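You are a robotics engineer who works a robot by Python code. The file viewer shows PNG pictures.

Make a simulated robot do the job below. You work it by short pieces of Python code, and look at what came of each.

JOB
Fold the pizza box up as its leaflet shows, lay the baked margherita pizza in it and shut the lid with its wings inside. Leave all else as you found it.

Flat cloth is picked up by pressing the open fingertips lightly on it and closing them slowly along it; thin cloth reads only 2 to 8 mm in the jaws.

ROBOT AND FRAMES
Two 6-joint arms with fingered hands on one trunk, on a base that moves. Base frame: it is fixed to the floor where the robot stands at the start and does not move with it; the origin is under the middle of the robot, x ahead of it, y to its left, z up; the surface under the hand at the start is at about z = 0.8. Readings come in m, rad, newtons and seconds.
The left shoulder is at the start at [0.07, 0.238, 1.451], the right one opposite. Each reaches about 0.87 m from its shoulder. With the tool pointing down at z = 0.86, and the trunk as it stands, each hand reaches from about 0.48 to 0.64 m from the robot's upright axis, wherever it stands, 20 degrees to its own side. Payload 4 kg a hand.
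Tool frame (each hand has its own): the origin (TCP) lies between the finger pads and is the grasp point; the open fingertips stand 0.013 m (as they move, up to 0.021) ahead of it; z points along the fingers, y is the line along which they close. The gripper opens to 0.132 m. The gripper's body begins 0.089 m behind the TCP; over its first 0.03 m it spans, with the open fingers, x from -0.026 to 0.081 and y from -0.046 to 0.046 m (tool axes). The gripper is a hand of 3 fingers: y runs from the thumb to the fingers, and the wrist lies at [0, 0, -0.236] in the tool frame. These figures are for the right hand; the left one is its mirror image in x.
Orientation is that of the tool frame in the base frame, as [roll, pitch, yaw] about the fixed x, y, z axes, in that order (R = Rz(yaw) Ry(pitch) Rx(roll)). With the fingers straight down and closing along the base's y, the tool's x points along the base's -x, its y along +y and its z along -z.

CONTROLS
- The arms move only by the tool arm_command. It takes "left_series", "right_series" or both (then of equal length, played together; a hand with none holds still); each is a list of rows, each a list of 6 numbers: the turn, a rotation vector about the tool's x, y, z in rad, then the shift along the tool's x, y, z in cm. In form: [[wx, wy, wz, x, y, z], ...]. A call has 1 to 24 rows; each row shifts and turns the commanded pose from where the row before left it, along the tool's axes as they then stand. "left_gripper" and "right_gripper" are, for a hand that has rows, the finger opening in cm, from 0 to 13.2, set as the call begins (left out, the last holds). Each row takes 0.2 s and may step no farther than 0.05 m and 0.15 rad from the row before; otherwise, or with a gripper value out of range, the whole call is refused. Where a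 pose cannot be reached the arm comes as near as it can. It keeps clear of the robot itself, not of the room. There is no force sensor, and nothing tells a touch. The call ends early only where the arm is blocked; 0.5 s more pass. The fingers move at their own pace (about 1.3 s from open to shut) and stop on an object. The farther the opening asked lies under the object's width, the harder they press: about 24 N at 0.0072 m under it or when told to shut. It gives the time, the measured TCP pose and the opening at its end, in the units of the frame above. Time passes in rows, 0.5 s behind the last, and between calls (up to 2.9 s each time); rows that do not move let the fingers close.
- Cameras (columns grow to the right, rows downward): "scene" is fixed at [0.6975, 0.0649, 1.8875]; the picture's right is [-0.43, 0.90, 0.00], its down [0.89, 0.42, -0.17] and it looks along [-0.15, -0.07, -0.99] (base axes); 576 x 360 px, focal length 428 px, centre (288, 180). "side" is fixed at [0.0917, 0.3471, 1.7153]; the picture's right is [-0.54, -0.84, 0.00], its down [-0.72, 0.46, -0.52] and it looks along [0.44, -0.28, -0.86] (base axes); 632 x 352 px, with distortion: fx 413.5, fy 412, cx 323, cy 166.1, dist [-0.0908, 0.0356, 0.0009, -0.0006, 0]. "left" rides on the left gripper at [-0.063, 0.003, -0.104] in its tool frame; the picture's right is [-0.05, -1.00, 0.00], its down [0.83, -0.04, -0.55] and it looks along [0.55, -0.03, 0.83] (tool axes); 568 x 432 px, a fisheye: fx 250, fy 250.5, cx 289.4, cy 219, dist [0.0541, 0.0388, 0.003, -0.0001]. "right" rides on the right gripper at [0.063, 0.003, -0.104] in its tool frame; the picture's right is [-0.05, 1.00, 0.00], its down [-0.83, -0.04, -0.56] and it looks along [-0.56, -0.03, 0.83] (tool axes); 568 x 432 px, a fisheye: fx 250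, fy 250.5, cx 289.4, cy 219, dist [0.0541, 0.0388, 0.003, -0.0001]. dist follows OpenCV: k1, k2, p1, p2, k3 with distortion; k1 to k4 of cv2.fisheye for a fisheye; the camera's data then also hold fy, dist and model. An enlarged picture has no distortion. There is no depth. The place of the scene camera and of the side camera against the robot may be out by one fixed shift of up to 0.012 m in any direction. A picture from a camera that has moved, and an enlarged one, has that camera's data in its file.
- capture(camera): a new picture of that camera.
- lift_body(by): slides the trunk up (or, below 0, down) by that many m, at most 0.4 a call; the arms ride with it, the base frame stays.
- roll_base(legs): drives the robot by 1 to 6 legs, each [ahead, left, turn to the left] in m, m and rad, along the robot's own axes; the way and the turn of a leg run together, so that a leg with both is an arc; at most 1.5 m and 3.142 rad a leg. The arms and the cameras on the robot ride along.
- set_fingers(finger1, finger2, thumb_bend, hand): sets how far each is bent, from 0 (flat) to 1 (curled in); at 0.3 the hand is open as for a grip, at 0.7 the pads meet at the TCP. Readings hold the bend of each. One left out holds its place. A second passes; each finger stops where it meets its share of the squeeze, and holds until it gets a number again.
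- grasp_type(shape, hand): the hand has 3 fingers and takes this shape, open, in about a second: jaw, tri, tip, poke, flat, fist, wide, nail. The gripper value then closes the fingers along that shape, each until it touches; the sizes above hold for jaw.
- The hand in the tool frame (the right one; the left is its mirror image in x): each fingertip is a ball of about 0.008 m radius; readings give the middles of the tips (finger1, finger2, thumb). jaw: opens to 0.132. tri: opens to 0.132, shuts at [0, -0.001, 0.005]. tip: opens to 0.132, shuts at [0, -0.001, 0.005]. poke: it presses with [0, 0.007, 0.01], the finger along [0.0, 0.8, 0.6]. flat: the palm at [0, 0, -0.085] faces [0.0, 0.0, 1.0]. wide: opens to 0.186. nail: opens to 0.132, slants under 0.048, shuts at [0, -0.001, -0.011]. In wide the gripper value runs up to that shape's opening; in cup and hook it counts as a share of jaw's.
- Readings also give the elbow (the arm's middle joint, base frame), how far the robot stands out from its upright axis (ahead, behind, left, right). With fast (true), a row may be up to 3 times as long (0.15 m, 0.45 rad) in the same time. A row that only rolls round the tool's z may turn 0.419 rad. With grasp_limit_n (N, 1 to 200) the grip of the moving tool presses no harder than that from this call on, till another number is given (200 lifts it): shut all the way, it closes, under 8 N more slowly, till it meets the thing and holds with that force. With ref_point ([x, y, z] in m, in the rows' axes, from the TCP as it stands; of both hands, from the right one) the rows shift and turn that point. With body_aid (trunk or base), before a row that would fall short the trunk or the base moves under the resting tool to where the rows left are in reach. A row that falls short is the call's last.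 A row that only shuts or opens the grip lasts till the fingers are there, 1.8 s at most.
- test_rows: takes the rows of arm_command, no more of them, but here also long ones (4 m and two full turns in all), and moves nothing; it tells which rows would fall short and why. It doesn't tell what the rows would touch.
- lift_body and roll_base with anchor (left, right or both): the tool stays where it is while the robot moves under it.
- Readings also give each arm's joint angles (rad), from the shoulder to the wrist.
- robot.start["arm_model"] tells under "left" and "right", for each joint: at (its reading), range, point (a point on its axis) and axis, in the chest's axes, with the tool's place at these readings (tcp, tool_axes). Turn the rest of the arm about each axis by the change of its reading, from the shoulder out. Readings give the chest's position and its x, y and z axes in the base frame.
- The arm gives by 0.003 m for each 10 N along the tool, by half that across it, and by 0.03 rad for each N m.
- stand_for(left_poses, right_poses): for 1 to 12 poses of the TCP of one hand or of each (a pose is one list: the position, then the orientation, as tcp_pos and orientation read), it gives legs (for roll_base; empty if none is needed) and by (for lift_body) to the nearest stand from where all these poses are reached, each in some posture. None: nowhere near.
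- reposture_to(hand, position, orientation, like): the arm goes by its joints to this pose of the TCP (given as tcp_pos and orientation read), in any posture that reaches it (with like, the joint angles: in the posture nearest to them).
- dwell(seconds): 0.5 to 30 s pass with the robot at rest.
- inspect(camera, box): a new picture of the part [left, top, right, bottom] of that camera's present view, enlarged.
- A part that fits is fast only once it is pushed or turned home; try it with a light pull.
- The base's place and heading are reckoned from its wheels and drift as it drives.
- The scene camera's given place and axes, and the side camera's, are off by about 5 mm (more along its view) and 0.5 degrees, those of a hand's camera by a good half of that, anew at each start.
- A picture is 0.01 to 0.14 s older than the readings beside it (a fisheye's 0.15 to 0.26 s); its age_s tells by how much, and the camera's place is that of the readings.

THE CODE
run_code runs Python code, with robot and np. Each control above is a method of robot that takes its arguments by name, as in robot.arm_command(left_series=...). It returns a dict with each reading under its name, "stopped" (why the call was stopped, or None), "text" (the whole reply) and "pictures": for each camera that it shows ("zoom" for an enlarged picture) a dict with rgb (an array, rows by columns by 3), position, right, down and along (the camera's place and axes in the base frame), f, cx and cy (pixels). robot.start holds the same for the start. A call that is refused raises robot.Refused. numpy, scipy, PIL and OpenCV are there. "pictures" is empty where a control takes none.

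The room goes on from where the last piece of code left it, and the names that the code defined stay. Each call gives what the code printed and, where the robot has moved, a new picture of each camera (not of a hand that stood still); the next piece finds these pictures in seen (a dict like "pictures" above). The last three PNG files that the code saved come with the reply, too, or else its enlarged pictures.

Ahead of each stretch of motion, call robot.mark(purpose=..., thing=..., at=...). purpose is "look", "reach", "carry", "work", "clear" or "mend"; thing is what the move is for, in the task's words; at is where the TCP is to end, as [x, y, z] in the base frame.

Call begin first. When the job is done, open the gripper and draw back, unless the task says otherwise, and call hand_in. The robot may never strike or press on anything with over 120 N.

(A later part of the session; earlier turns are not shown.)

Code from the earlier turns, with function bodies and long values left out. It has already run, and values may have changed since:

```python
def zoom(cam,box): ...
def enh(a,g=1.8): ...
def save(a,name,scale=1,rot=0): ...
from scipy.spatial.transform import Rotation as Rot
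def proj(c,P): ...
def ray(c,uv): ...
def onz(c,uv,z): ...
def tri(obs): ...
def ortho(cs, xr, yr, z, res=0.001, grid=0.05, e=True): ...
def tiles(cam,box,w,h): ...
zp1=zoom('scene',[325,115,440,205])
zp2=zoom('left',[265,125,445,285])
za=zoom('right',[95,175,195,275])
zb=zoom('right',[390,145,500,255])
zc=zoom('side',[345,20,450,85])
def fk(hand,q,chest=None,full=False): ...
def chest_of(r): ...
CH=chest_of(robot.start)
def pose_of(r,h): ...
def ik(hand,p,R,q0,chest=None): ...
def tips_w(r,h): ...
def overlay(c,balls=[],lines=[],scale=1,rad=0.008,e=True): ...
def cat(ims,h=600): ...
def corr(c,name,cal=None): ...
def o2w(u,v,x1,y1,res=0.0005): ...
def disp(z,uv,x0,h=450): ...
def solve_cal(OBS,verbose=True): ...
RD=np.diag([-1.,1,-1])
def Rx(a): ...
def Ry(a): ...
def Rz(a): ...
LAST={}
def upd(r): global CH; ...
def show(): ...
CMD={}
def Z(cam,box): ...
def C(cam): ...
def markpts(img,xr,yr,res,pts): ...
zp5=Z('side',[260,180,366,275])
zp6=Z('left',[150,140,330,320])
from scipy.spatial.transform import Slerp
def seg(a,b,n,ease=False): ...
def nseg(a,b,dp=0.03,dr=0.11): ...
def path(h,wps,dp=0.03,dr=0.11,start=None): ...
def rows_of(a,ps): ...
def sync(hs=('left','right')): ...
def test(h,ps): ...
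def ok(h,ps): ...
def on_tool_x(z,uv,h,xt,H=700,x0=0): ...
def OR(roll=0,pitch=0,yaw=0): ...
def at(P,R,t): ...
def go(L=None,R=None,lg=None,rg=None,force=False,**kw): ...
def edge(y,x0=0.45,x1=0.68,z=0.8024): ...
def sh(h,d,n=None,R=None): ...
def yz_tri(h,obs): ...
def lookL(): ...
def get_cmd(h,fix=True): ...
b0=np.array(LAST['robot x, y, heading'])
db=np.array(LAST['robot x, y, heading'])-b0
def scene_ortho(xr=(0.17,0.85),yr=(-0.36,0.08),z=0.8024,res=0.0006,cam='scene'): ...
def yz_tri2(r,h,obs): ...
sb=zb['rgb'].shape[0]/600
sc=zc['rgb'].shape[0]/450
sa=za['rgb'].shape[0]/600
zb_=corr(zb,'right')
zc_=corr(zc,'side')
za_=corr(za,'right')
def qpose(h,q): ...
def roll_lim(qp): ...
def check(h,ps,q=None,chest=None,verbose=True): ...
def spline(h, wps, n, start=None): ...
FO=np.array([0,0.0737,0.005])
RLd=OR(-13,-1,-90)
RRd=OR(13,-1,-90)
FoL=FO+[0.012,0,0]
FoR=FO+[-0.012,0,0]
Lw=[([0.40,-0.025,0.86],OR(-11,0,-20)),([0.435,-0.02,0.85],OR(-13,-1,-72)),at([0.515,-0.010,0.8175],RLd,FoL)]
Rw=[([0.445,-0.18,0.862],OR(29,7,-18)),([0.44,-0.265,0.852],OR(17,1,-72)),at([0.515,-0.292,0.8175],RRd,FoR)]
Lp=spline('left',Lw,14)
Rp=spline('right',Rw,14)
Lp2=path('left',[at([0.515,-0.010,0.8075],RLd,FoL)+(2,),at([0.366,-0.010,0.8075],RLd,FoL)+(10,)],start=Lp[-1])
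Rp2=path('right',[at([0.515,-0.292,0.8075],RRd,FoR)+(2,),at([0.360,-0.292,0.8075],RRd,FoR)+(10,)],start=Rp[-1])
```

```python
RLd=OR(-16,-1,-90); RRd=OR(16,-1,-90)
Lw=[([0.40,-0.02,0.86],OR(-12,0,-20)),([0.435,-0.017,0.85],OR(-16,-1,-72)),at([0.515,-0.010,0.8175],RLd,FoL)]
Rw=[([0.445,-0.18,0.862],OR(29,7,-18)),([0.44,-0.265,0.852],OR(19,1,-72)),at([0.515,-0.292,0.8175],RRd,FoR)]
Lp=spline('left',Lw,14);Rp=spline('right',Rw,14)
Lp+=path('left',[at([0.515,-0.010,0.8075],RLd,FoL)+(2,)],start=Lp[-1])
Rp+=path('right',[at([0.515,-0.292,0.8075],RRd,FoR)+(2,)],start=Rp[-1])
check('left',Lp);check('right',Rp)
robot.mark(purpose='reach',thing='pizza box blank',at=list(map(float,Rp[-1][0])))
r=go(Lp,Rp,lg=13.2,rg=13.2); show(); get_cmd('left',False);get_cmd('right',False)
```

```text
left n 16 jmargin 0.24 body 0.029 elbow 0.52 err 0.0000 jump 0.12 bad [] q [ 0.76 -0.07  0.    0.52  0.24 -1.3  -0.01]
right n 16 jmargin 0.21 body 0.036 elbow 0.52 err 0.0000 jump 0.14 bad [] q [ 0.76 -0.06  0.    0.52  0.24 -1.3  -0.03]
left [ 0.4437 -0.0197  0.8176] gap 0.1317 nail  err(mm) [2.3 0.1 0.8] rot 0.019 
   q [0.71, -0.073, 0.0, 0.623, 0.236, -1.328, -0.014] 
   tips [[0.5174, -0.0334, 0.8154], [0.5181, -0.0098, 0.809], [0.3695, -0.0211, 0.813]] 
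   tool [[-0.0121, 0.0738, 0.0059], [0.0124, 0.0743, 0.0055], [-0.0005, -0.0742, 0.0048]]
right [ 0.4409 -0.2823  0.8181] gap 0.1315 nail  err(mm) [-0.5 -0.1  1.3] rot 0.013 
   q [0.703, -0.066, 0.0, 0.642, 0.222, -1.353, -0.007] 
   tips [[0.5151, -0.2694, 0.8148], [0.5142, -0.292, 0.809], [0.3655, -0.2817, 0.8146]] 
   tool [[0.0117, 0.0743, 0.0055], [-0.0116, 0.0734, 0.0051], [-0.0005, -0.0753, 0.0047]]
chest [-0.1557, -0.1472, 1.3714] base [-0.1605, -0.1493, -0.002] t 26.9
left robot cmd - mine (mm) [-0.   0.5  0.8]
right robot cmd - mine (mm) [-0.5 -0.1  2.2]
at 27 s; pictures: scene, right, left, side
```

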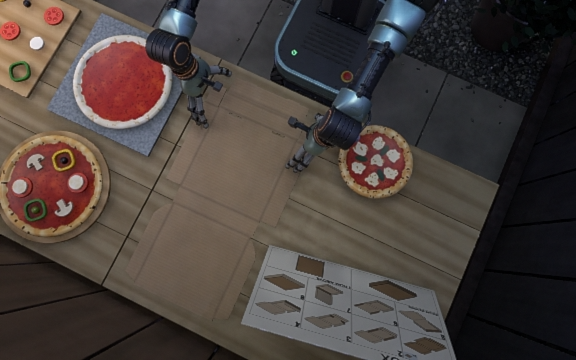

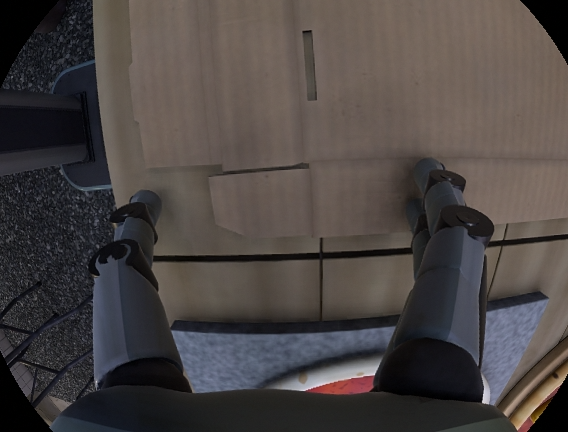

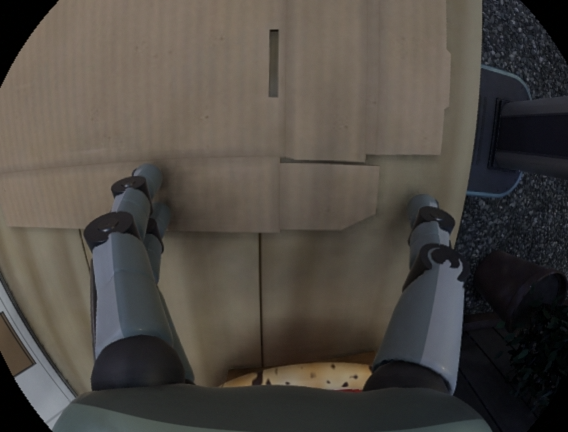

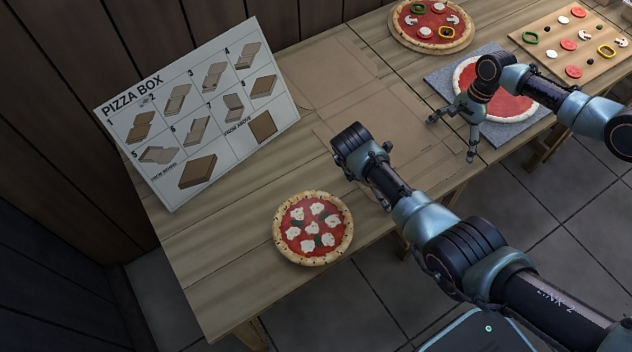

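```python
def get_cmd(h,fix=True):
    def q(d):
        t=robot.test_rows(**{h+'_series':[[0,0,0]+[float(x) for x in d]]})
        key=[k for k in t if 'fingertips at the last pose' in k][0]; return np.array(t[key]).mean(0)
    A=np.array([q(100*e)-q(-100*e) for e in np.eye(3)]).T/2
    U,_,V=np.linalg.svd(A); R=U@V
    est=[]
    for k in range(4):
        d=np.full(3,(k-1.5)*0.00025)
        est.append(q(100*R.T@d)-(np.array(LAST[h+'_fingertips'])@R.T).mean(0)-d)
    p=np.mean(est,0); print(h,'robot cmd - mine (mm)',np.round((p-CMD[h][0])*1000,1),'rot',np.round(Rot.from_matrix(R@CMD[h][1].T).as_rotvec(),4))
    if fix: CMD[h]=(p,R)
get_cmd('left');get_cmd('right');show()
```

```text
left robot cmd - mine (mm) [-0.   0.6  0.7] rot [-0.0036 -0.001  -0.0001]
right robot cmd - mine (mm) [-0.5  0.   2.1] rot [-0.0142 -0.0021 -0.0031]
left [ 0.4437 -0.0197  0.8176] gap 0.1317 nail  err(mm) [ 2.3 -0.5  0. ] rot 0.017 
   q [0.71, -0.073, 0.0, 0.623, 0.236, -1.328, -0.014] 
   tips [[0.5174, -0.0334, 0.8154], [0.5181, -0.0098, 0.809], [0.3695, -0.0211, 0.813]] 
   tool [[-0.0121, 0.0738, 0.0059], [0.0124, 0.0743, 0.0055], [-0.0005, -0.0742, 0.0048]]
right [ 0.4409 -0.2823  0.8181] gap 0.1315 nail  err(mm) [-0.  -0.1 -0.9] rot 0.002 
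   q [0.703, -0.066, 0.0, 0.642, 0.222, -1.353, -0.007] 
   tips [[0.5151, -0.2694, 0.8148], [0.5142, -0.292, 0.809], [0.3655, -0.2817, 0.8146]] 
   tool [[0.0117, 0.0743, 0.0055], [-0.0116, 0.0734, 0.0051], [-0.0005, -0.0753, 0.0047]]
chest [-0.1557, -0.1472, 1.3714] base [-0.1605, -0.1493, -0.002] t 26.9
at 27 s; pictures: scene, side
```

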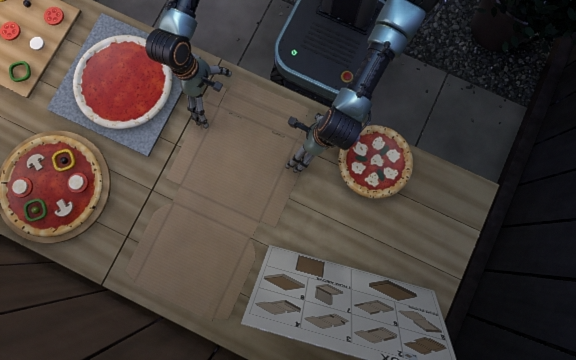

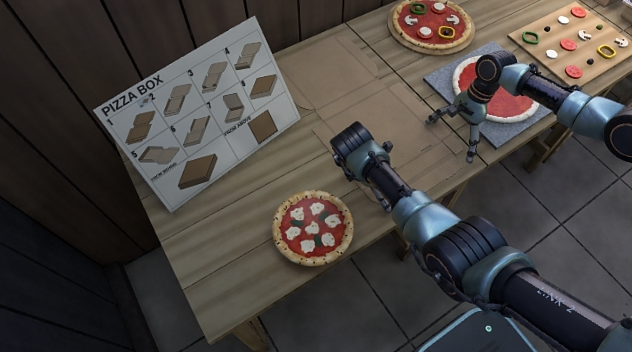

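```python
robot.mark(purpose='carry',thing='pizza box blank, to the table edge',at=[0.286,-0.282,0.816])
pl,Rl=CMD['left'];pr,Rr=CMD['right']
Lp=path('left',[(pl+[0,0,-0.001],Rl,1),(pl+[-0.039,0,-0.001],Rl,3)])
Rp=path('right',[(pr+[0,0,-0.003],Rr,1),(pr+[-0.041,0,-0.003],Rr,3)])
r=go(Lp,Rp); show(); save(scene_ortho(xr=(0.25,0.98),res=0.0008),'a.png')
```

```text
left [ 0.4053 -0.0192  0.8169] gap 0.1319 nail  err(mm) [2.9 0.  0.3] rot 0.014 
   q [0.504, -0.084, 0.0, 0.965, 0.213, -1.463, 0.012] 
   tips [[0.479, -0.0329, 0.8145], [0.4818, -0.0098, 0.8088], [0.3311, -0.0206, 0.8125]] 
   tool [[-0.0121, 0.0738, 0.0059], [0.0117, 0.0765, 0.0049], [-0.0005, -0.0742, 0.0048]]
right [ 0.402  -0.2808  0.8168] gap 0.1319 nail  err(mm) [2.1 1.4 0.8] rot 0.013 
   q [0.492, -0.079, 0.0, 0.988, 0.199, -1.475, 0.016] 
   tips [[0.4763, -0.268, 0.8144], [0.4778, -0.2912, 0.8083], [0.3267, -0.2801, 0.8123]] 
   tool [[0.0117, 0.0743, 0.0055], [-0.0123, 0.0758, 0.0052], [-0.0005, -0.0753, 0.0047]]
chest [-0.1556, -0.147, 1.3715] base [-0.1603, -0.1493, -0.002] t 28.2
at 28 s; pictures: scene, right, left, side, a.png
```

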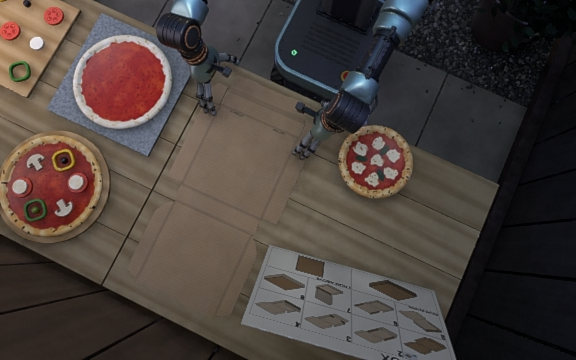

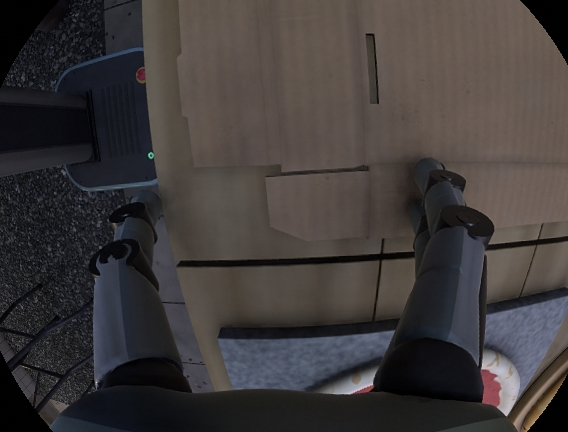

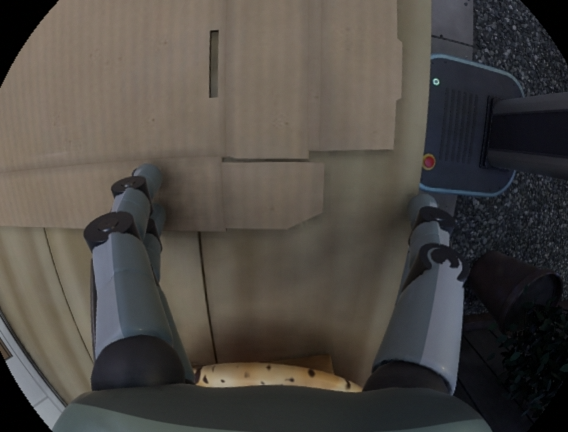

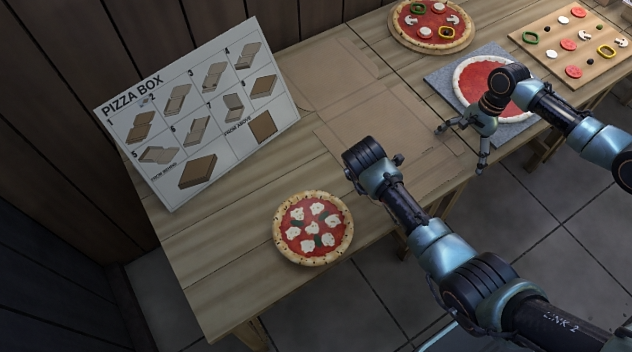

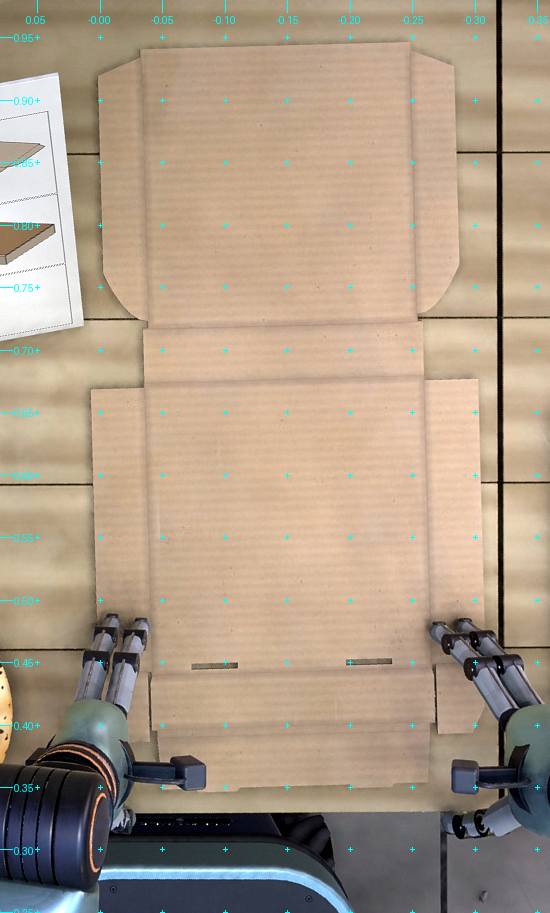

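```python
def roll(dx,dy=0,dth=0):
    r=upd(robot.roll_base(legs=[[dx,dy,dth]]))
    for h in ('left','right'): CMD[h]=pose_of(LAST,h); get_cmd(h)
    return r
robot.mark(purpose='mend',thing='pizza box blank, far ends of its side walls',at=[0.612,-0.28,0.83])
Lp=spline('left',[at([0.487,-0.011,0.821],RLd,FoL),at([0.522,-0.012,0.824],RLd,FoL)],3)
Rp=spline('right',[at([0.485,-0.290,0.821],RRd,FoR),at([0.522,-0.286,0.824],RRd,FoR)],3)
check('left',Lp);check('right',Rp)
go(Lp,Rp)
roll(0.165); show()
T=np.r_[tips_w(LAST,'left'),tips_w(LAST,'right')]
xr,yr=(0.55,0.78),(-0.34,0.06)
a=ortho([C('left'),Z('left',[90,120,290,290])],xr,yr,0.8024,res=0.0005);b=ortho([C('right'),Z('right',[290,120,490,290])],xr,yr,0.8024,res=0.0005)
pts={str(i):t for i,t in enumerate(T)}
save(np.concatenate([markpts(a,xr,yr,0.0005,pts),markpts(b,xr,yr,0.0005,pts)],0),'a.png')
```

```text
left n 3 jmargin 0.32 body 0.141 elbow 0.58 err 0.0000 jump 0.21 bad [] q [ 0.76 -0.08  0.    0.58  0.23 -1.35  0.  ]
right n 3 jmargin 0.33 body 0.148 elbow 0.57 err 0.0000 jump 0.22 bad [] q [ 0.76 -0.07  0.    0.57  0.23 -1.35 -0.01]
left robot cmd - mine (mm) [-1.5  0.2  0.3] rot [ 0.0008 -0.0011 -0.0007]
right robot cmd - mine (mm) [-0.4 -0.9  1.5] rot [ 0.0012 -0.0019 -0.0006]
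left [ 0.6137 -0.0217  0.8325] gap 0.1319 nail  err(mm) [ 1.5 -0.2 -0.3] rot 0.002 
   q [0.735, -0.082, 0.0, 0.63, 0.225, -1.374, 0.007] 
   tips [[0.6874, -0.0353, 0.8287], [0.6875, -0.0119, 0.8217], [0.5394, -0.0232, 0.8295]] 
   tool [[-0.0121, 0.0738, 0.0059], [0.0123, 0.074, 0.0062], [-0.0005, -0.0742, 0.0048]]
right [ 0.6129 -0.2741  0.8319] gap 0.1314 nail  err(mm) [ 0.4  0.9 -1.5] rot 0.002 
   q [0.731, -0.075, 0.0, 0.637, 0.227, -1.377, 0.005] 
   tips [[0.6871, -0.2612, 0.8283], [0.6868, -0.2835, 0.8227], [0.5375, -0.2734, 0.8287]] 
   tool [[0.0117, 0.0743, 0.0055], [-0.0113, 0.074, 0.0048], [-0.0005, -0.0753, 0.0047]]
chest [0.0119, -0.1454, 1.3713] base [0.0061, -0.1461, -0.005] t 32.2
at 32 s; pictures: scene, right, left, side, a.png
```

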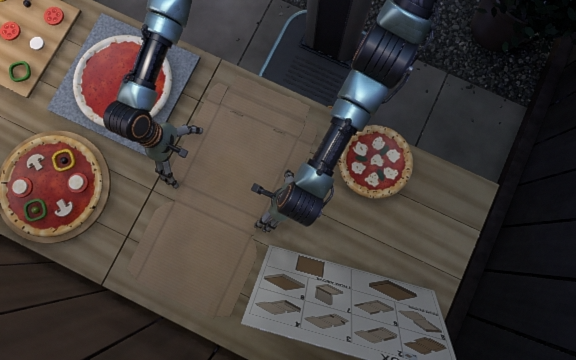

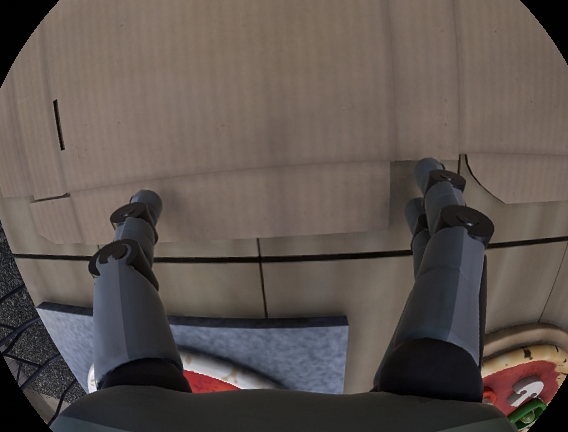

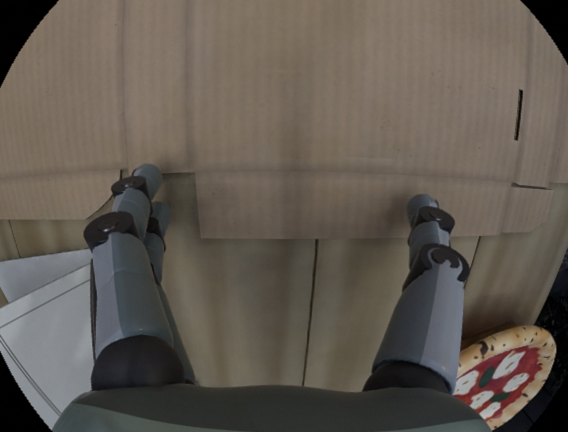

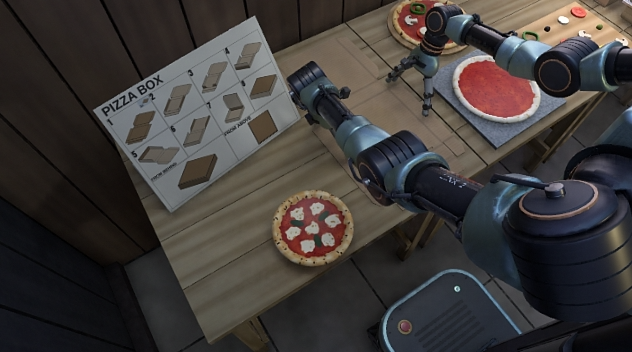

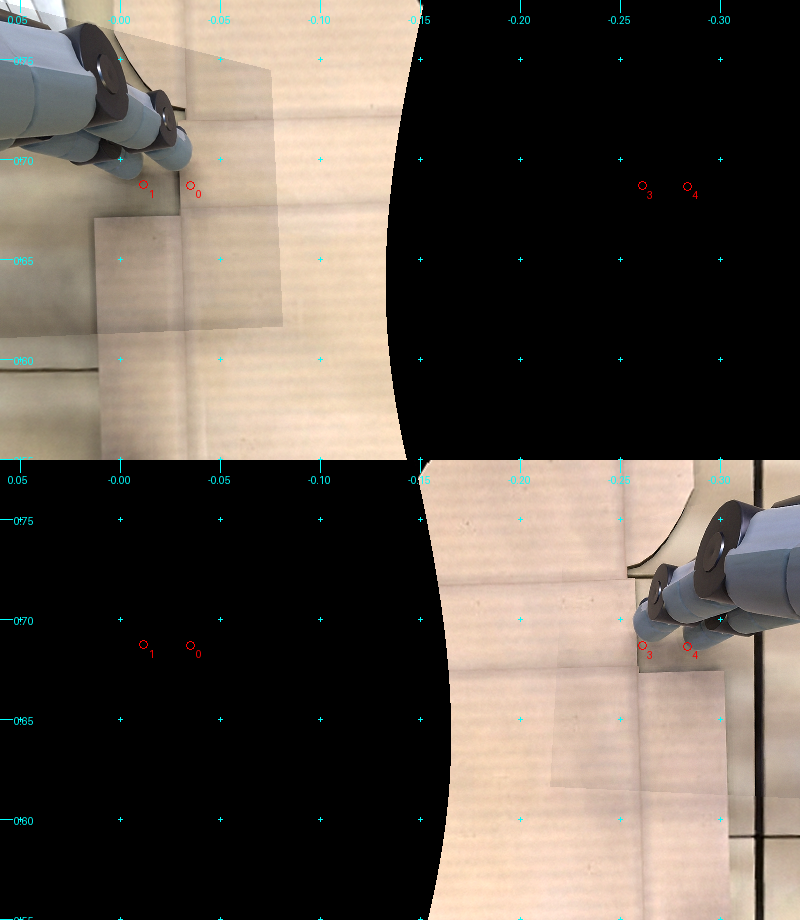

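```python
robot.mark(purpose='carry',thing='pizza box blank, to the table edge',at=[0.458,-0.275,0.816])
Lp=sh('left',[-0.003,0.003,-0.0150],3); Rp=sh('right',[-0.003,-0.001,-0.0165],3)
check('left',Lp);check('right',Rp)
go(Lp,Rp); show()
roll(-0.151); show()
save(scene_ortho(),'a.png')
```

```text
left n 3 jmargin 0.32 body 0.201 elbow 0.53 err 0.0000 jump 0.04 bad [] q [ 0.76 -0.07  0.    0.53  0.24 -1.31 -0.01]
right n 3 jmargin 0.33 body 0.207 elbow 0.53 err 0.0000 jump 0.04 bad [] q [ 0.76 -0.07  0.    0.53  0.24 -1.3  -0.01]
left [ 0.6106 -0.0195  0.8168] gap 0.1319 nail  err(mm) [ 1.4 -1.  -1. ] rot 0.002 
   q [0.749, -0.075, 0.0, 0.553, 0.234, -1.314, -0.014] 
   tips [[0.6843, -0.0331, 0.8132], [0.6845, -0.0097, 0.8061], [0.5363, -0.021, 0.8137]] 
   tool [[-0.0121, 0.0738, 0.0059], [0.0123, 0.074, 0.0062], [-0.0005, -0.0742, 0.0048]]
right [ 0.6116 -0.2753  0.8169] gap 0.1313 nail  err(mm) [ 2.1  0.7 -0. ] rot 0.003 
   q [0.761, -0.072, 0.0, 0.532, 0.236, -1.3, -0.014] 
   tips [[0.6858, -0.2624, 0.8137], [0.6855, -0.2847, 0.8081], [0.5362, -0.2746, 0.8134]] 
   tool [[0.0117, 0.0743, 0.0055], [-0.0113, 0.074, 0.0048], [-0.0005, -0.0753, 0.0047]]
chest [0.0106, -0.1452, 1.371] base [0.006, -0.1461, -0.005] t 33.2
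left robot cmd - mine (mm) [-1.5  0.2  1. ] rot [-0.0005 -0.001   0.0004]
right robot cmd - mine (mm) [-1.7 -0.6  0.3] rot [ 0.0003 -0.001   0.001 ]
left [ 0.4578 -0.0168  0.8178] gap 0.1319 nail  err(mm) [ 1.5 -0.2 -1. ] rot 0.001 
   q [0.745, -0.075, 0.0, 0.565, 0.232, -1.314, -0.012] 
   tips [[0.5315, -0.0303, 0.8146], [0.5331, -0.0064, 0.8102], [0.3835, -0.0184, 0.8142]] 
   tool [[-0.0121, 0.0738, 0.0059], [0.0121, 0.0754, 0.0035], [-0.0005, -0.0742, 0.0048]]
right [ 0.4593 -0.2741  0.8172] gap 0.1315 nail  err(mm) [ 1.7  0.6 -0.3] rot 0.001 
   q [0.754, -0.072, 0.0, 0.541, 0.234, -1.3, -0.014] 
   tips [[0.5335, -0.2611, 0.8142], [0.5332, -0.2835, 0.8086], [0.3839, -0.2735, 0.8135]] 
   tool [[0.0117, 0.0743, 0.0055], [-0.0113, 0.074, 0.0048], [-0.0005, -0.0753, 0.0047]]
chest [-0.1443, -0.1467, 1.3703] base [-0.1431, -0.1456, 0.002] t 35.1
at 35 s; pictures: scene, right, left, side, a.png
```

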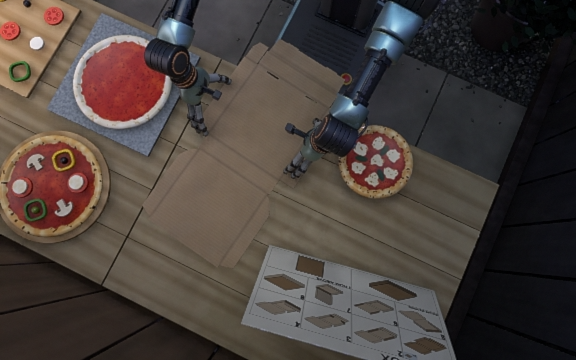

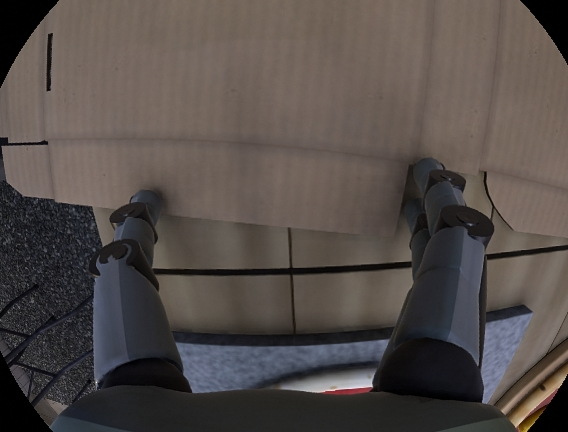

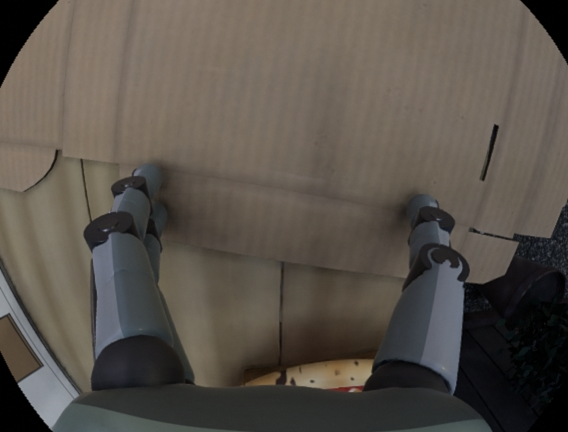

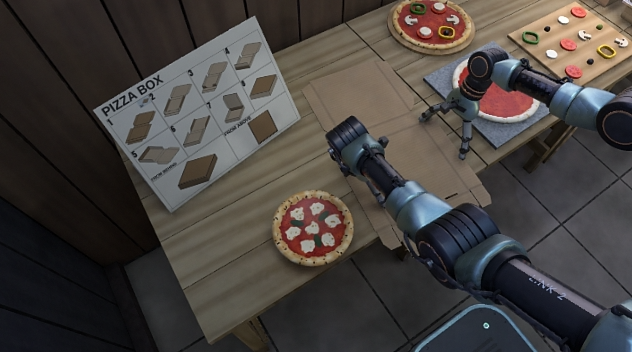

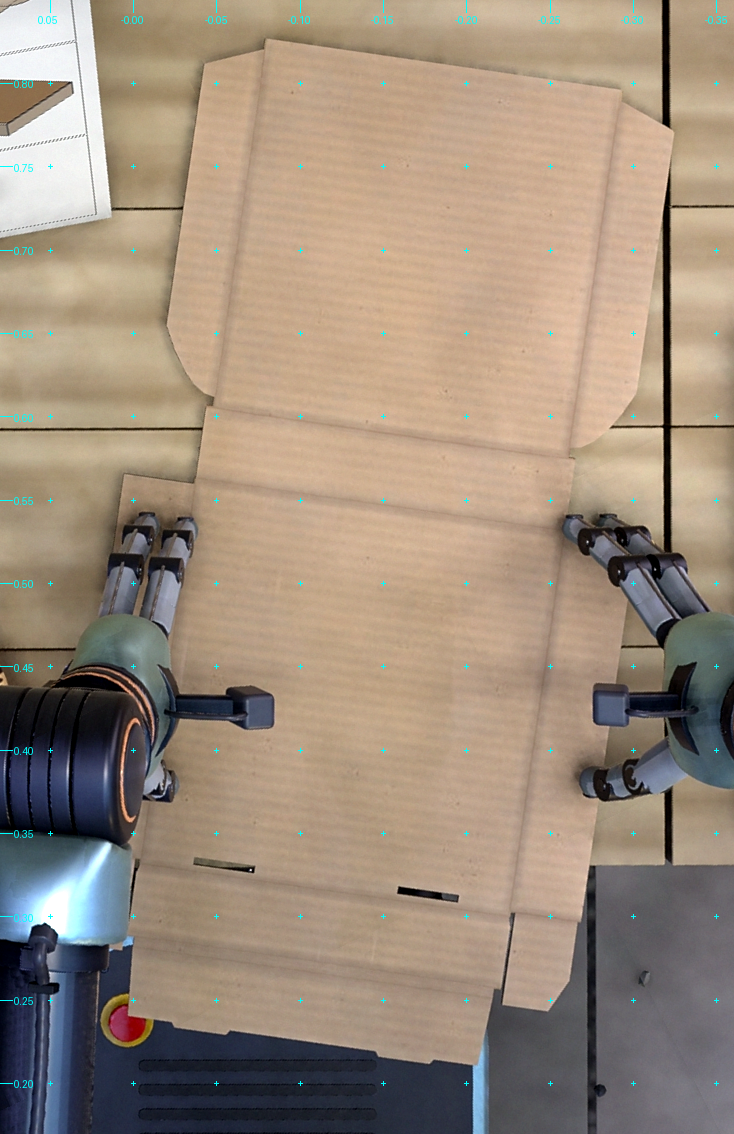

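```python
Lw=[at([0.540,-0.008,0.818],RLd,FoL),at([0.568,-0.012,0.818],RLd,FoL),at([0.573,-0.013,0.808],RLd,FoL)]
Lp=path('left',Lw); check('left',Lp); print(test('left',Lp)['text'])
xr,yr=(0.28,0.62),(-0.34,0.06)
a=ortho([C('left')],xr,yr,0.8024,res=0.0005);b=ortho([C('right')],xr,yr,0.8024,res=0.0005)
T=np.r_[tips_w(LAST,'left'),tips_w(LAST,'right')];pts={str(i):t for i,t in enumerate(T)}
save(np.concatenate([markpts(a,xr,yr,0.0005,pts),markpts(b,xr,yr,0.0005,pts)],1),'a.png')
```

```text
left n 3 jmargin 0.15 body 0.240 elbow 0.19 err 0.0214 jump 0.21 bad [1, 2] q [ 0.95 -0.08  0.    0.19  0.25 -1.08 -0.05]
left hand would fall short: row 2, 3 (row 2: the arm is stretched; short by 0.023 m and 0.0 rad; the last pose is in reach with the trunk moved by -0.1 m; with body_aid the robot looks for a place from which the rows are in reach)
left fingertips at the last pose, as now bent (base frame): [[0.573, -0.036, 0.814], [0.575, -0.013, 0.809], [0.424, -0.024, 0.814]]
at 35 s; pictures: scene, side, a.png
```

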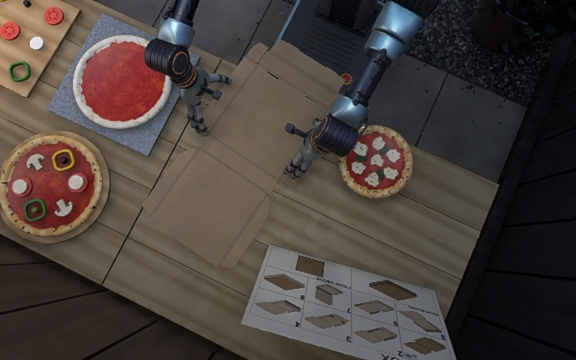

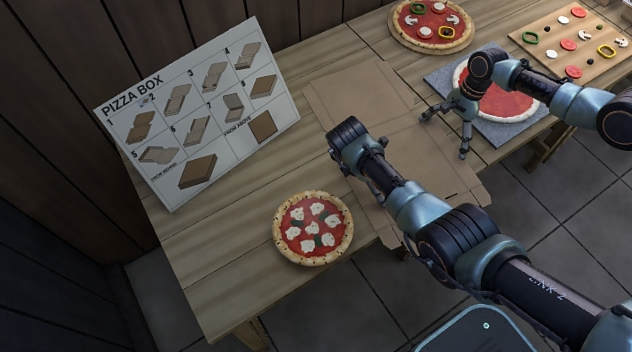

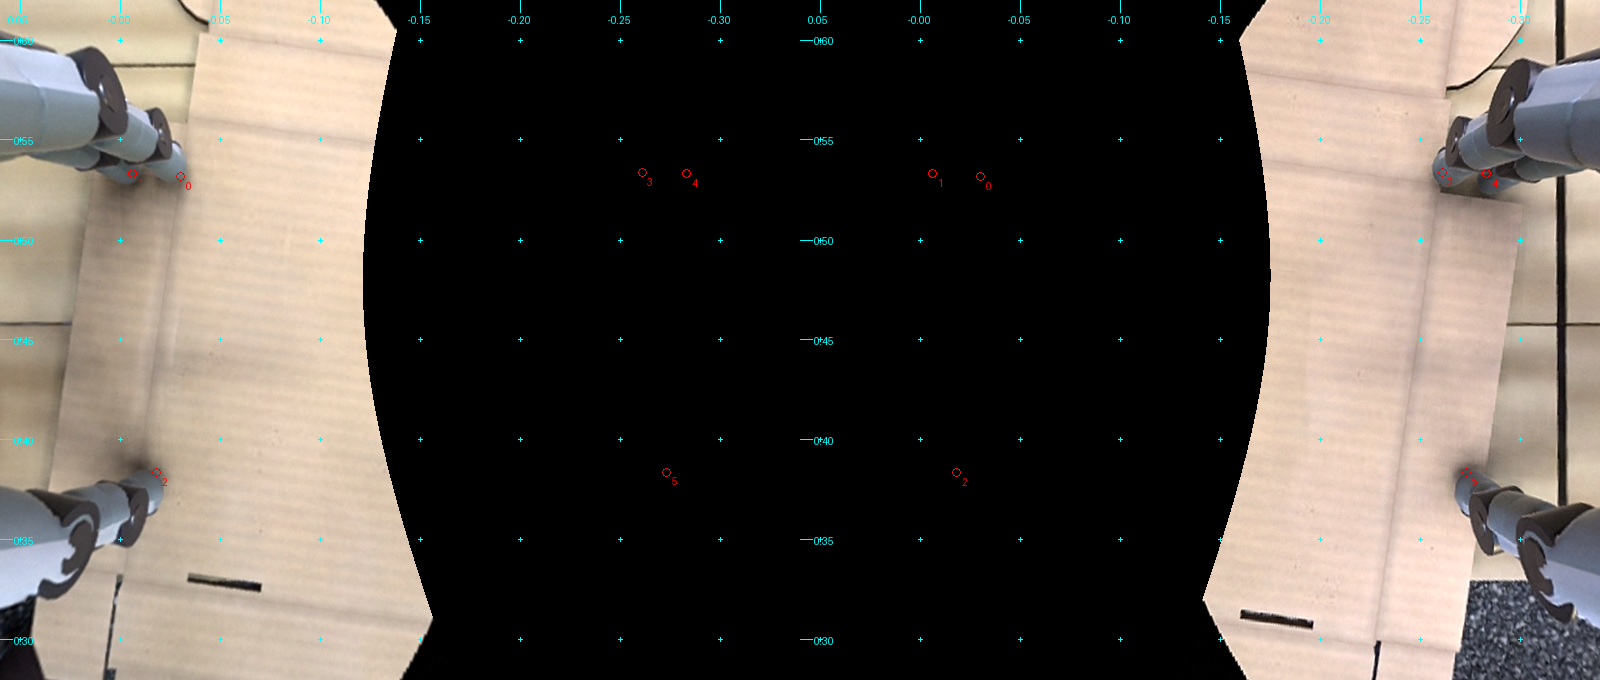

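```python
def body(by,anchor=None):
    r=upd(robot.lift_body(by=by,anchor=anchor) if anchor else robot.lift_body(by=by))
    for h in ('left','right'): CMD[h]=pose_of(LAST,h); get_cmd(h)
    return r
robot.mark(purpose='mend',thing='pizza box blank, squaring it',at=[0.455,-0.017,0.814])
body(-0.085,'both'); show()
Lw=[at([0.540,-0.008,0.818],RLd,FoL),at([0.568,-0.012,0.818],RLd,FoL),at([0.573,-0.013,0.804],RLd,FoL)+(2,),at([0.529,-0.011,0.8035],RLd,FoL)+(5,)]
Lp=path('left',Lw); check('left',Lp)
r=go(Lp); show(); save(scene_ortho(),'a.png')
```

```text
left robot cmd - mine (mm) [-1.3  1.8 -1.4] rot [-0.0005  0.001  -0.0001]
right robot cmd - mine (mm) [0.6 0.1 0.3] rot [-0.0007 -0.0019  0.0017]
left [ 0.4573 -0.0185  0.8199] gap 0.1319 nail  err(mm) [ 1.3 -1.8  1.4] rot 0.001 
   q [0.654, -0.087, 0.0, 0.997, 0.209, -1.642, 0.066] 
   tips [[0.531, -0.032, 0.8168], [0.5306, -0.0085, 0.8113], [0.3831, -0.0201, 0.8162]] 
   tool [[-0.0121, 0.0738, 0.0059], [0.012, 0.0734, 0.0047], [-0.0005, -0.0742, 0.0048]]
right [ 0.457  -0.2748  0.8172] gap 0.1316 nail  err(mm) [-0.6 -0.1 -0.3] rot 0.003 
   q [0.658, -0.084, 0.0, 0.983, 0.211, -1.635, 0.066] 
   tips [[0.5312, -0.2619, 0.8142], [0.5309, -0.2842, 0.8085], [0.3816, -0.2741, 0.8135]] 
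   tool [[0.0117, 0.0743, 0.0055], [-0.0113, 0.074, 0.0048], [-0.0005, -0.0753, 0.0047]]
chest [-0.1445, -0.1459, 1.288] base [-0.1433, -0.1456, 0.002] t 37.1
left n 9 jmargin 0.31 body 0.167 elbow 0.40 err 0.0000 jump 0.29 bad [] q [ 0.67 -0.09  0.    0.93  0.21 -1.61  0.06]
left [ 0.457  -0.0213  0.815 ] gap 0.1303 nail  err(mm) [ 1.6 -0.5  2.2] rot 0.010 
   q [0.651, -0.093, 0.0, 0.988, 0.206, -1.628, 0.065] 
   tips [[0.5307, -0.0348, 0.8121], [0.5322, -0.0117, 0.8064], [0.3825, -0.0216, 0.8131]] 
   tool [[-0.0121, 0.0738, 0.0059], [0.0117, 0.0752, 0.005], [0.0002, -0.0745, 0.0025]]
right [ 0.4587 -0.2745  0.8174] gap 0.1315 nail  err(mm) [ 1.1  0.2 -0.1] rot 0.003 
   q [0.656, -0.082, 0.0, 0.984, 0.213, -1.637, 0.065] 
   tips [[0.5329, -0.2616, 0.8144], [0.531, -0.2841, 0.8088], [0.3833, -0.2738, 0.8137]] 
   tool [[0.0117, 0.0743, 0.0055], [-0.0115, 0.0724, 0.0047], [-0.0005, -0.0753, 0.0047]]
chest [-0.1445, -0.146, 1.2879] base [-0.1433, -0.1456, 0.002] t 39.5
at 39 s; pictures: scene, left, side, a.png
```

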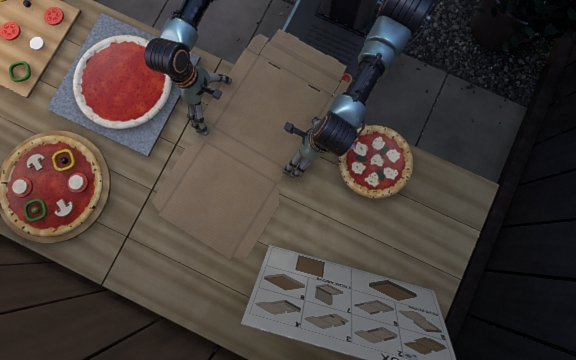

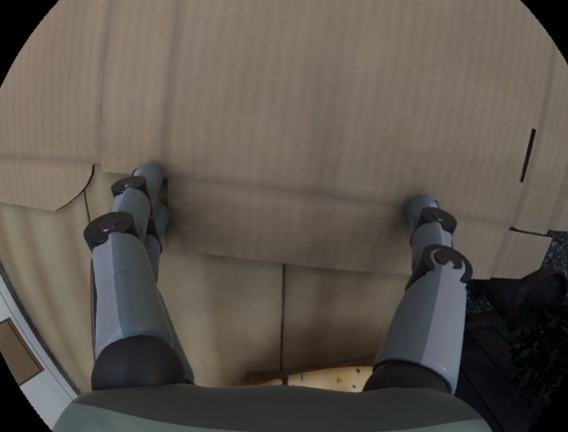

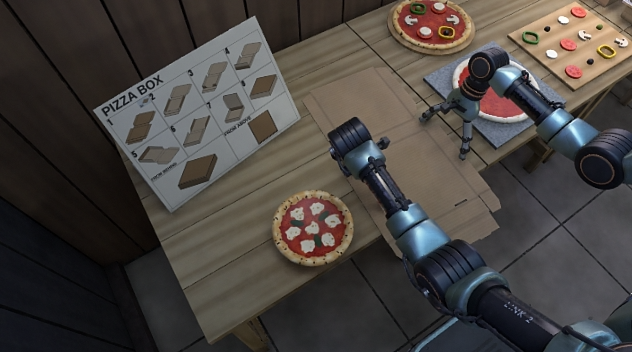

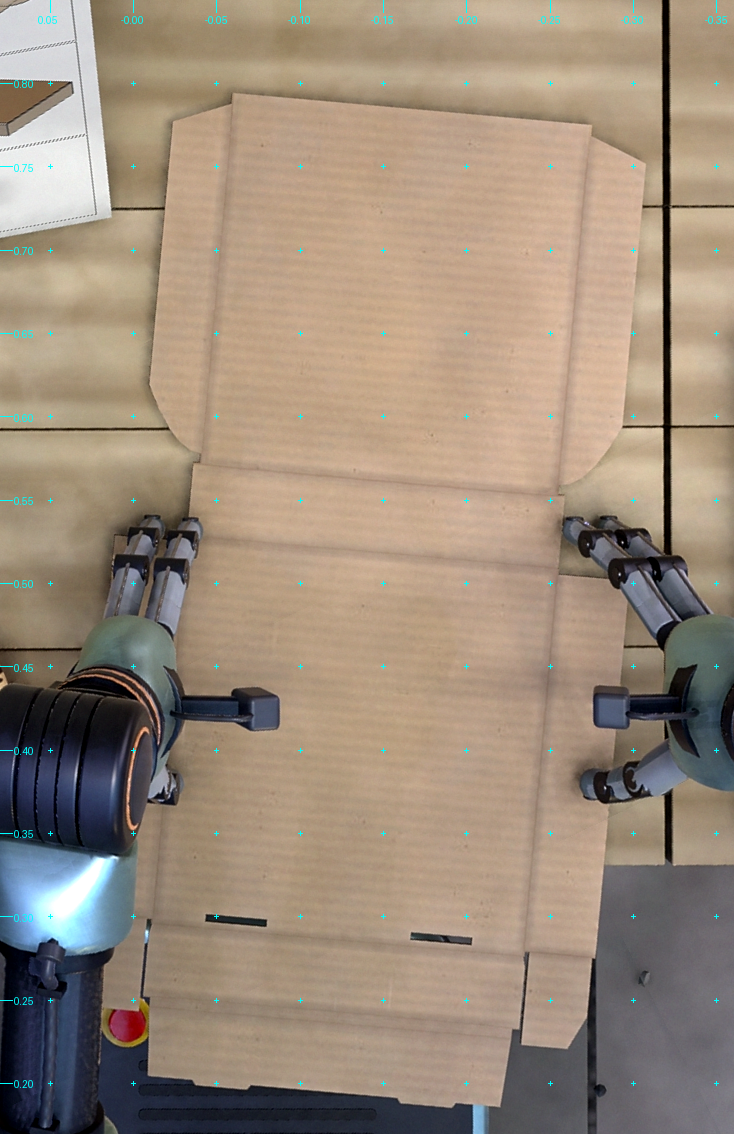

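```python
zp2c=corr(zp2,'left'); zp1c=corr(zp1,'scene')
for a,b,c,d in [((408,268),(692,694),(777,305),(768,757)),((375,418),(710,497),(668,203),(705,525)),((485,532),(505,406),(516,231),(384,414)),((458,129),(671,862),(876,409),(795,955)),((596,116),(502,931),(729,607),(602,1029)),((290,540),(832,280),(610,77),None)]:
    obs=[(zp1c,np.array(a)/2),(zp2c,np.array(b)/2),(zp5,np.array(c)/2)]+([(zp6,np.array(d)/2)] if d else [])
    P,e=tri(obs); print(P,np.round(e,4))
def fit_circle(P):
    P=np.array(P);A=np.c_[2*P[:,:2],np.ones(len(P))];s=np.linalg.lstsq(A,(P[:,:2]**2).sum(1),rcond=None)[0];return s[:2],np.sqrt(s[2]+s[:2]@s[:2])
for zz_ in (0.825,0.83,0.835):
    print(zz_,fit_circle([onz(zp5,np.array(p)/2,zz_) for p in [(328,360),(630,72),(930,350),(628,635),(418,153),(843,153),(838,553),(420,555)]]),
      fit_circle([onz(zp2c,np.array(p)/2,zz_) for p in [(81,620),(570,194),(958,490),(440,947),(230,322),(830,270),(170,835),(780,845)]]),
      fit_circle([onz(zp1c,np.array(p)/2,zz_) for p in [(224,360),(520,83),(819,360),(520,667),(310,160),(735,168),(310,575)]]))
BOX=dict(o=np.array([0.2865-0.002,-0.1226+0.001,0]),yaw=-5.1)
def B(u,v,z): return BOX['o']+Rz(BOX['yaw'])@np.array([u,v,z])
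def toB(P): return Rz(-BOX['yaw'])@(np.array(P)-BOX['o'])
def BR(roll=0,pitch=0,yaw=0): return Rz(BOX['yaw'])@OR(roll,pitch,yaw)
OPN=[0,3.0,5.0,6.2,13.2]
TIP=np.array([[0.008,-0.011],[0.0235,-0.0107],[0.0335,-0.007],[0.0385,-0.001],[0.0735,0.005]])
DIP=np.array([[0.028,-0.021],[0.0432,-0.0202],[0.0505,-0.021],[0.054,-0.017],[0.0696,-0.0172]])
PIP=np.array([[0.051,-0.045],[0.060,-0.049],[0.062,-0.052],[0.061,-0.05],[0.0582,-0.0493]])
def ip(A,g): return np.array([np.interp(g,OPN,A[:,0]),np.interp(g,OPN,A[:,1])])
def hand_spheres(h,pose,g):
    m=1 if h=='right' else -1; S=[]
    ch=[ip(TIP,g),ip(DIP,g),ip(PIP,g),np.array([0.03,-0.09])]
    for x,s,r0,nm in ((0.012,1,0.008,'f1'),(-0.012,1,0.008,'f2'),(0,-1,0.009,'th')):
        for i in range(3):
            for t in (0,0.33,0.67):
                q=ch[i]+(ch[i+1]-ch[i])*t; S.append((m*x,s*q[0],q[1],r0+0.0012*(i+t),nm+'_%d'%i))
    for z in (-0.108,-0.125):
        for y in (-0.02,0,0.02): S.append((0,y,z,0.028,'body'))
    for z in (-0.15,-0.18): S.append((0,0,z,0.038,'neck'))
    S.append((0,0,-0.236,0.055,'wrist'))
    S.append((m*0.068,0.003,-0.11,0.017,'cam'));S.append((m*0.045,0,-0.115,0.01,'cam'))
    for z in (-0.11,-0.13): S.append((-m*0.035,0,z,0.016,'block'))
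    P=np.array([s[:3] for s in S])@pose[1].T+pose[0]
    return P,np.array([s[3] for s in S]),[s[4] for s in S]
def sd_box(P,lo,hi):
    q=np.maximum(np.array(lo)-P,P-np.array(hi)); return np.linalg.norm(np.maximum(q,0),axis=1)+np.minimum(q.max(1),0)
def sd_cyl(P,c,r,z0,z1):
    q=np.c_[np.linalg.norm(P[:,:2]-c,axis=1)-r,np.maximum(z0-P[:,2],P[:,2]-z1)]; return np.linalg.norm(np.maximum(q,0),axis=1)+np.minimum(q.max(1),0)
LF0=np.array([0.722,0.015,0.80]);LFa=np.array([-0.18,0.984,0]);LFb=np.array([0.137,0.028,0.278]);LFb/=np.linalg.norm(LFb);LFn=np.cross(LFa,LFb)
OBST={'table':lambda P:sd_box(P,[0.331,-1.5,0.77],[0.99,0.5,0.80]),
 'pizza':lambda P:sd_cyl(P,np.array([0.412,0.167]),0.095,0.80,0.843),
 'stone':lambda P:np.minimum(sd_box(P,[0.35,-0.68,0.8],[0.657,-0.368,0.82]),sd_cyl(P,np.array([0.503,-0.53]),0.135,0.8,0.84)),
 'leaflet':lambda P:sd_box((P-LF0)@np.array([LFa,LFb,LFn]).T,[0,0,-0.003],[0.43,0.315,0.003])}
def clear(h,ps,g,other=None,skip=()):
    best={}
    gs=g if hasattr(g,'__len__') else [g]*len(ps)
    for i,p in enumerate(ps):
        P,r_,nm=hand_spheres(h,p,gs[i])
        D={k:f(P)-r_ for k,f in OBST.items() if k not in skip}
        if other is not None:
            oh='left' if h=='right' else 'right'; op=other[0][min(i,len(other[0])-1)]
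            Q,rq,_=hand_spheres(oh,op,other[1]); D['hand']=(np.linalg.norm(P[:,None]-Q[None],axis=2)-rq[None]).min(1)-r_
        for k,d in D.items():
            j=d.argmin()
            if k not in best or d[j]<best[k][0]: best[k]=(d[j],i,nm[j])
    print(h,'clear:',{k:'%.0fmm@%d %s'%(v[0]*1000,v[1],v[2]) for k,v in best.items() if v[0]<0.06})
def ftip(g,x=0): t=ip(TIP,g); return np.array([x,t[0],t[1]])
def ttip(g): t=ip(TIP,g); return np.array([0,-t[0]-0.0008,t[1]-0.0012])
THK=np.array([0,-0.0448,-0.018])  # thumb knuckle at opening 3
RLw=BR(-28); RRh=BR(43,5)
Lw=[([0.44,-0.02,0.85],OR(-18,0,-78)),([0.35,-0.01,0.85],OR(-26,0,-25)),at(B(0,0.168,0.822),RLw,ftip(5))]
Rw=[([0.455,-0.262,0.852],OR(20,0,-76)),([0.42,-0.15,0.86],OR(38,4,-22)),at(B(0.115,-0.02,0.822),RRh,THK)]
Lp=spline('left',Lw,13);Rp=spline('right',Rw,13)
Lp+=path('left',[at(B(0,0.168,0.788),RLw,ftip(5))+(2,)],start=Lp[-1]);Rp+=path('right',[at(B(0.115,-0.02,0.807),RRh,THK)+(2,)],start=Rp[-1])
check('left',Lp);check('right',Rp)
gl=np.maximum(5,13.2-2*np.arange(15));gr=np.maximum(3,13.2-2*np.arange(15))
clear('left',Lp,gl,(Rp,3));clear('right',Rp,gr)
print(np.abs(np.array(rows_of(CMD['left'],Lp))).max(0),np.abs(np.array(rows_of(CMD['right'],Rp))).max(0))
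```

```text
[0.4035 0.1182 0.8386] [0.0007 0.001  0.0002 0.0008]
[0.4518 0.128  0.8384] [0.0002 0.001  0.0001 0.0011]
[0.4695 0.1737 0.8384] [0.0005 0.001  0.0001 0.0014]
[0.3573 0.1129 0.8433] [0.0001 0.0009 0.0002 0.0009]
[0.3311 0.1584 0.8386] [0.0076 0.01   0.0245 0.0083]
[0.4991 0.1201 0.841 ] [0.0002 0.0002 0.0003]
0.825 (array([0.4241, 0.1601]), np.float64(0.09487483106602368)) (array([0.4087, 0.1583]), np.float64(0.09913476070320912)) (array([0.4143, 0.1646]), np.float64(0.09484324760420866))
0.83 (array([0.4223, 0.1611]), np.float64(0.09434078100658158)) (array([0.4118, 0.16  ]), np.float64(0.09727733192324398)) (array([0.4156, 0.1641]), np.float64(0.0943981982056366))
0.835 (array([0.4205, 0.1622]), np.float64(0.09380673094713904)) (array([0.4149, 0.1617]), np.float64(0.09541990314327414)) (array([0.417 , 0.1636]), np.float64(0.09395314880706336))
left n 15 jmargin 0.13 body 0.144 elbow 1.09 err 0.0000 jump 0.13 bad [] q [ 0.13  0.09  0.    1.63  0.59 -1.78  1.59]
right n 15 jmargin 0.12 body -0.122 elbow 1.03 err 0.0000 jump 0.14 bad [9, 10, 11, 12, 13, 14] q [ 0.34 -0.27  0.    1.28  0.47 -1.41 -1.41]
left clear: {'table': '7mm@14 f1_1', 'pizza': '13mm@11 f1_2'}
right clear: {'table': '-1mm@14 th_1'}
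[0.0138 0.02   0.1147 2.052  0.9237 2.5011] [0.0347 0.0331 0.1154 1.3987 0.7887 1.8478]
at 39 s; pictures: none, as the robot has not moved
```

```python
def feas(h,pose,chest=None,q=None,margin=0.015):
    q,e,m=ik(h,pose[0],pose[1],LAST[h+'_joint angles'] if q is None else q,chest)
    return e<1e-3 and m>0.04 and q[1]+roll_lim(q[0])>margin and q[3]>0.3,q
q0=[0.4,-0.1,0,1.1,0.4,-1.3,-1.5]
for dz in (0,0.085):
  ch=(CH[0]+[0,0,dz],CH[1])
  for u in (0.10,0.13,0.16):
    for lean,pitch in ((43,0),(43,-15),(43,-30),(50,-15),(50,-30)):
        best=None
        for v in np.arange(0.04,-0.11,-0.01):
            R=Rz(BOX['yaw'])@Ry(-pitch)@Rx(lean)@RD
            f,q=feas('right',at(B(u,v,0.81),R,THK),ch,q0)
            if f: best=v;break
        print(dz,u,lean,pitch,None if best is None else round(best,2),np.round(q,2))
```

```text
0 0.1 43 0 -0.08 [ 0.32 -0.14  0.    1.36  0.61 -1.57 -1.41]
0 0.1 43 -15 -0.03 [ 0.54 -0.2   0.    0.99  0.61 -1.6  -1.27]
0 0.1 43 -30 -0.03 [ 0.85 -0.16  0.    0.39  0.74 -1.55 -1.27]
0 0.1 50 -15 -0.01 [ 0.53 -0.19  0.    0.96  0.74 -1.54 -1.3 ]
0 0.1 50 -30 -0.0 [ 0.87 -0.17  0.    0.31  0.86 -1.46 -1.32]
0 0.13 43 0 -0.06 [ 0.44 -0.16  0.    1.18  0.6  -1.5  -1.43]
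0 0.13 43 -15 0.04 [ 0.84 -0.28  0.    0.45  0.62 -1.33 -1.33]
0 0.13 43 -30 None [ 0.97 -0.04  0.    0.19  0.78 -1.54 -1.41]
0 0.13 50 -15 0.04 [ 0.77 -0.24  0.    0.52  0.75 -1.34 -1.38]
0 0.13 50 -30 None [ 0.95 -0.01  0.    0.19  0.91 -1.54 -1.45]
0 0.16 43 0 -0.02 [ 0.59 -0.21  0.    0.92  0.57 -1.39 -1.44]
0 0.16 43 -15 -0.04 [ 0.9  -0.14  0.    0.37  0.71 -1.39 -1.44]
0 0.16 43 -30 None [ 0.99 -0.04  0.    0.19  0.78 -1.49 -1.39]
0 0.16 50 -15 -0.03 [ 0.9  -0.12  0.    0.33  0.85 -1.36 -1.51]
0 0.16 50 -30 None [ 0.97 -0.    0.    0.19  0.91 -1.49 -1.43]
0.085 0.1 43 0 -0.06 [ 0.37 -0.15  0.    1.    0.63 -1.31 -1.58]
0.085 0.1 43 -15 -0.02 [ 0.75 -0.18  0.    0.34  0.7  -1.24 -1.53]
0.085 0.1 43 -30 None [ 0.84 -0.05  0.    0.19  0.78 -1.39 -1.5 ]
0.085 0.1 50 -15 -0.03 [ 0.71 -0.13  0.    0.38  0.85 -1.27 -1.61]
0.085 0.1 50 -30 None [ 0.81 -0.01  0.    0.19  0.91 -1.39 -1.55]
0.085 0.13 43 0 -0.01 [ 0.58 -0.21  0.    0.66  0.61 -1.16 -1.6 ]
0.085 0.13 43 -15 None [ 0.85 -0.05  0.    0.19  0.78 -1.26 -1.67]
0.085 0.13 43 -30 None [ 0.86 -0.04  0.    0.19  0.77 -1.35 -1.48]
0.085 0.13 50 -15 None [ 0.82 -0.01  0.    0.19  0.93 -1.28 -1.74]
0.085 0.13 50 -30 None [ 0.84 -0.01  0.    0.19  0.9  -1.35 -1.53]
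0.085 0.16 43 0 -0.04 [ 0.76 -0.15  0.    0.34  0.73 -1.08 -1.73]
0.085 0.16 43 -15 None [ 0.87 -0.05  0.    0.19  0.78 -1.22 -1.65]
0.085 0.16 43 -30 None [ 0.88 -0.04  0.    0.19  0.77 -1.3  -1.47]
0.085 0.16 50 -15 None [ 0.85 -0.02  0.    0.19  0.92 -1.24 -1.72]
0.085 0.16 50 -30 None [ 0.86 -0.01  0.    0.19  0.9  -1.31 -1.51]
at 39 s; pictures: none, as the robot has not moved
```

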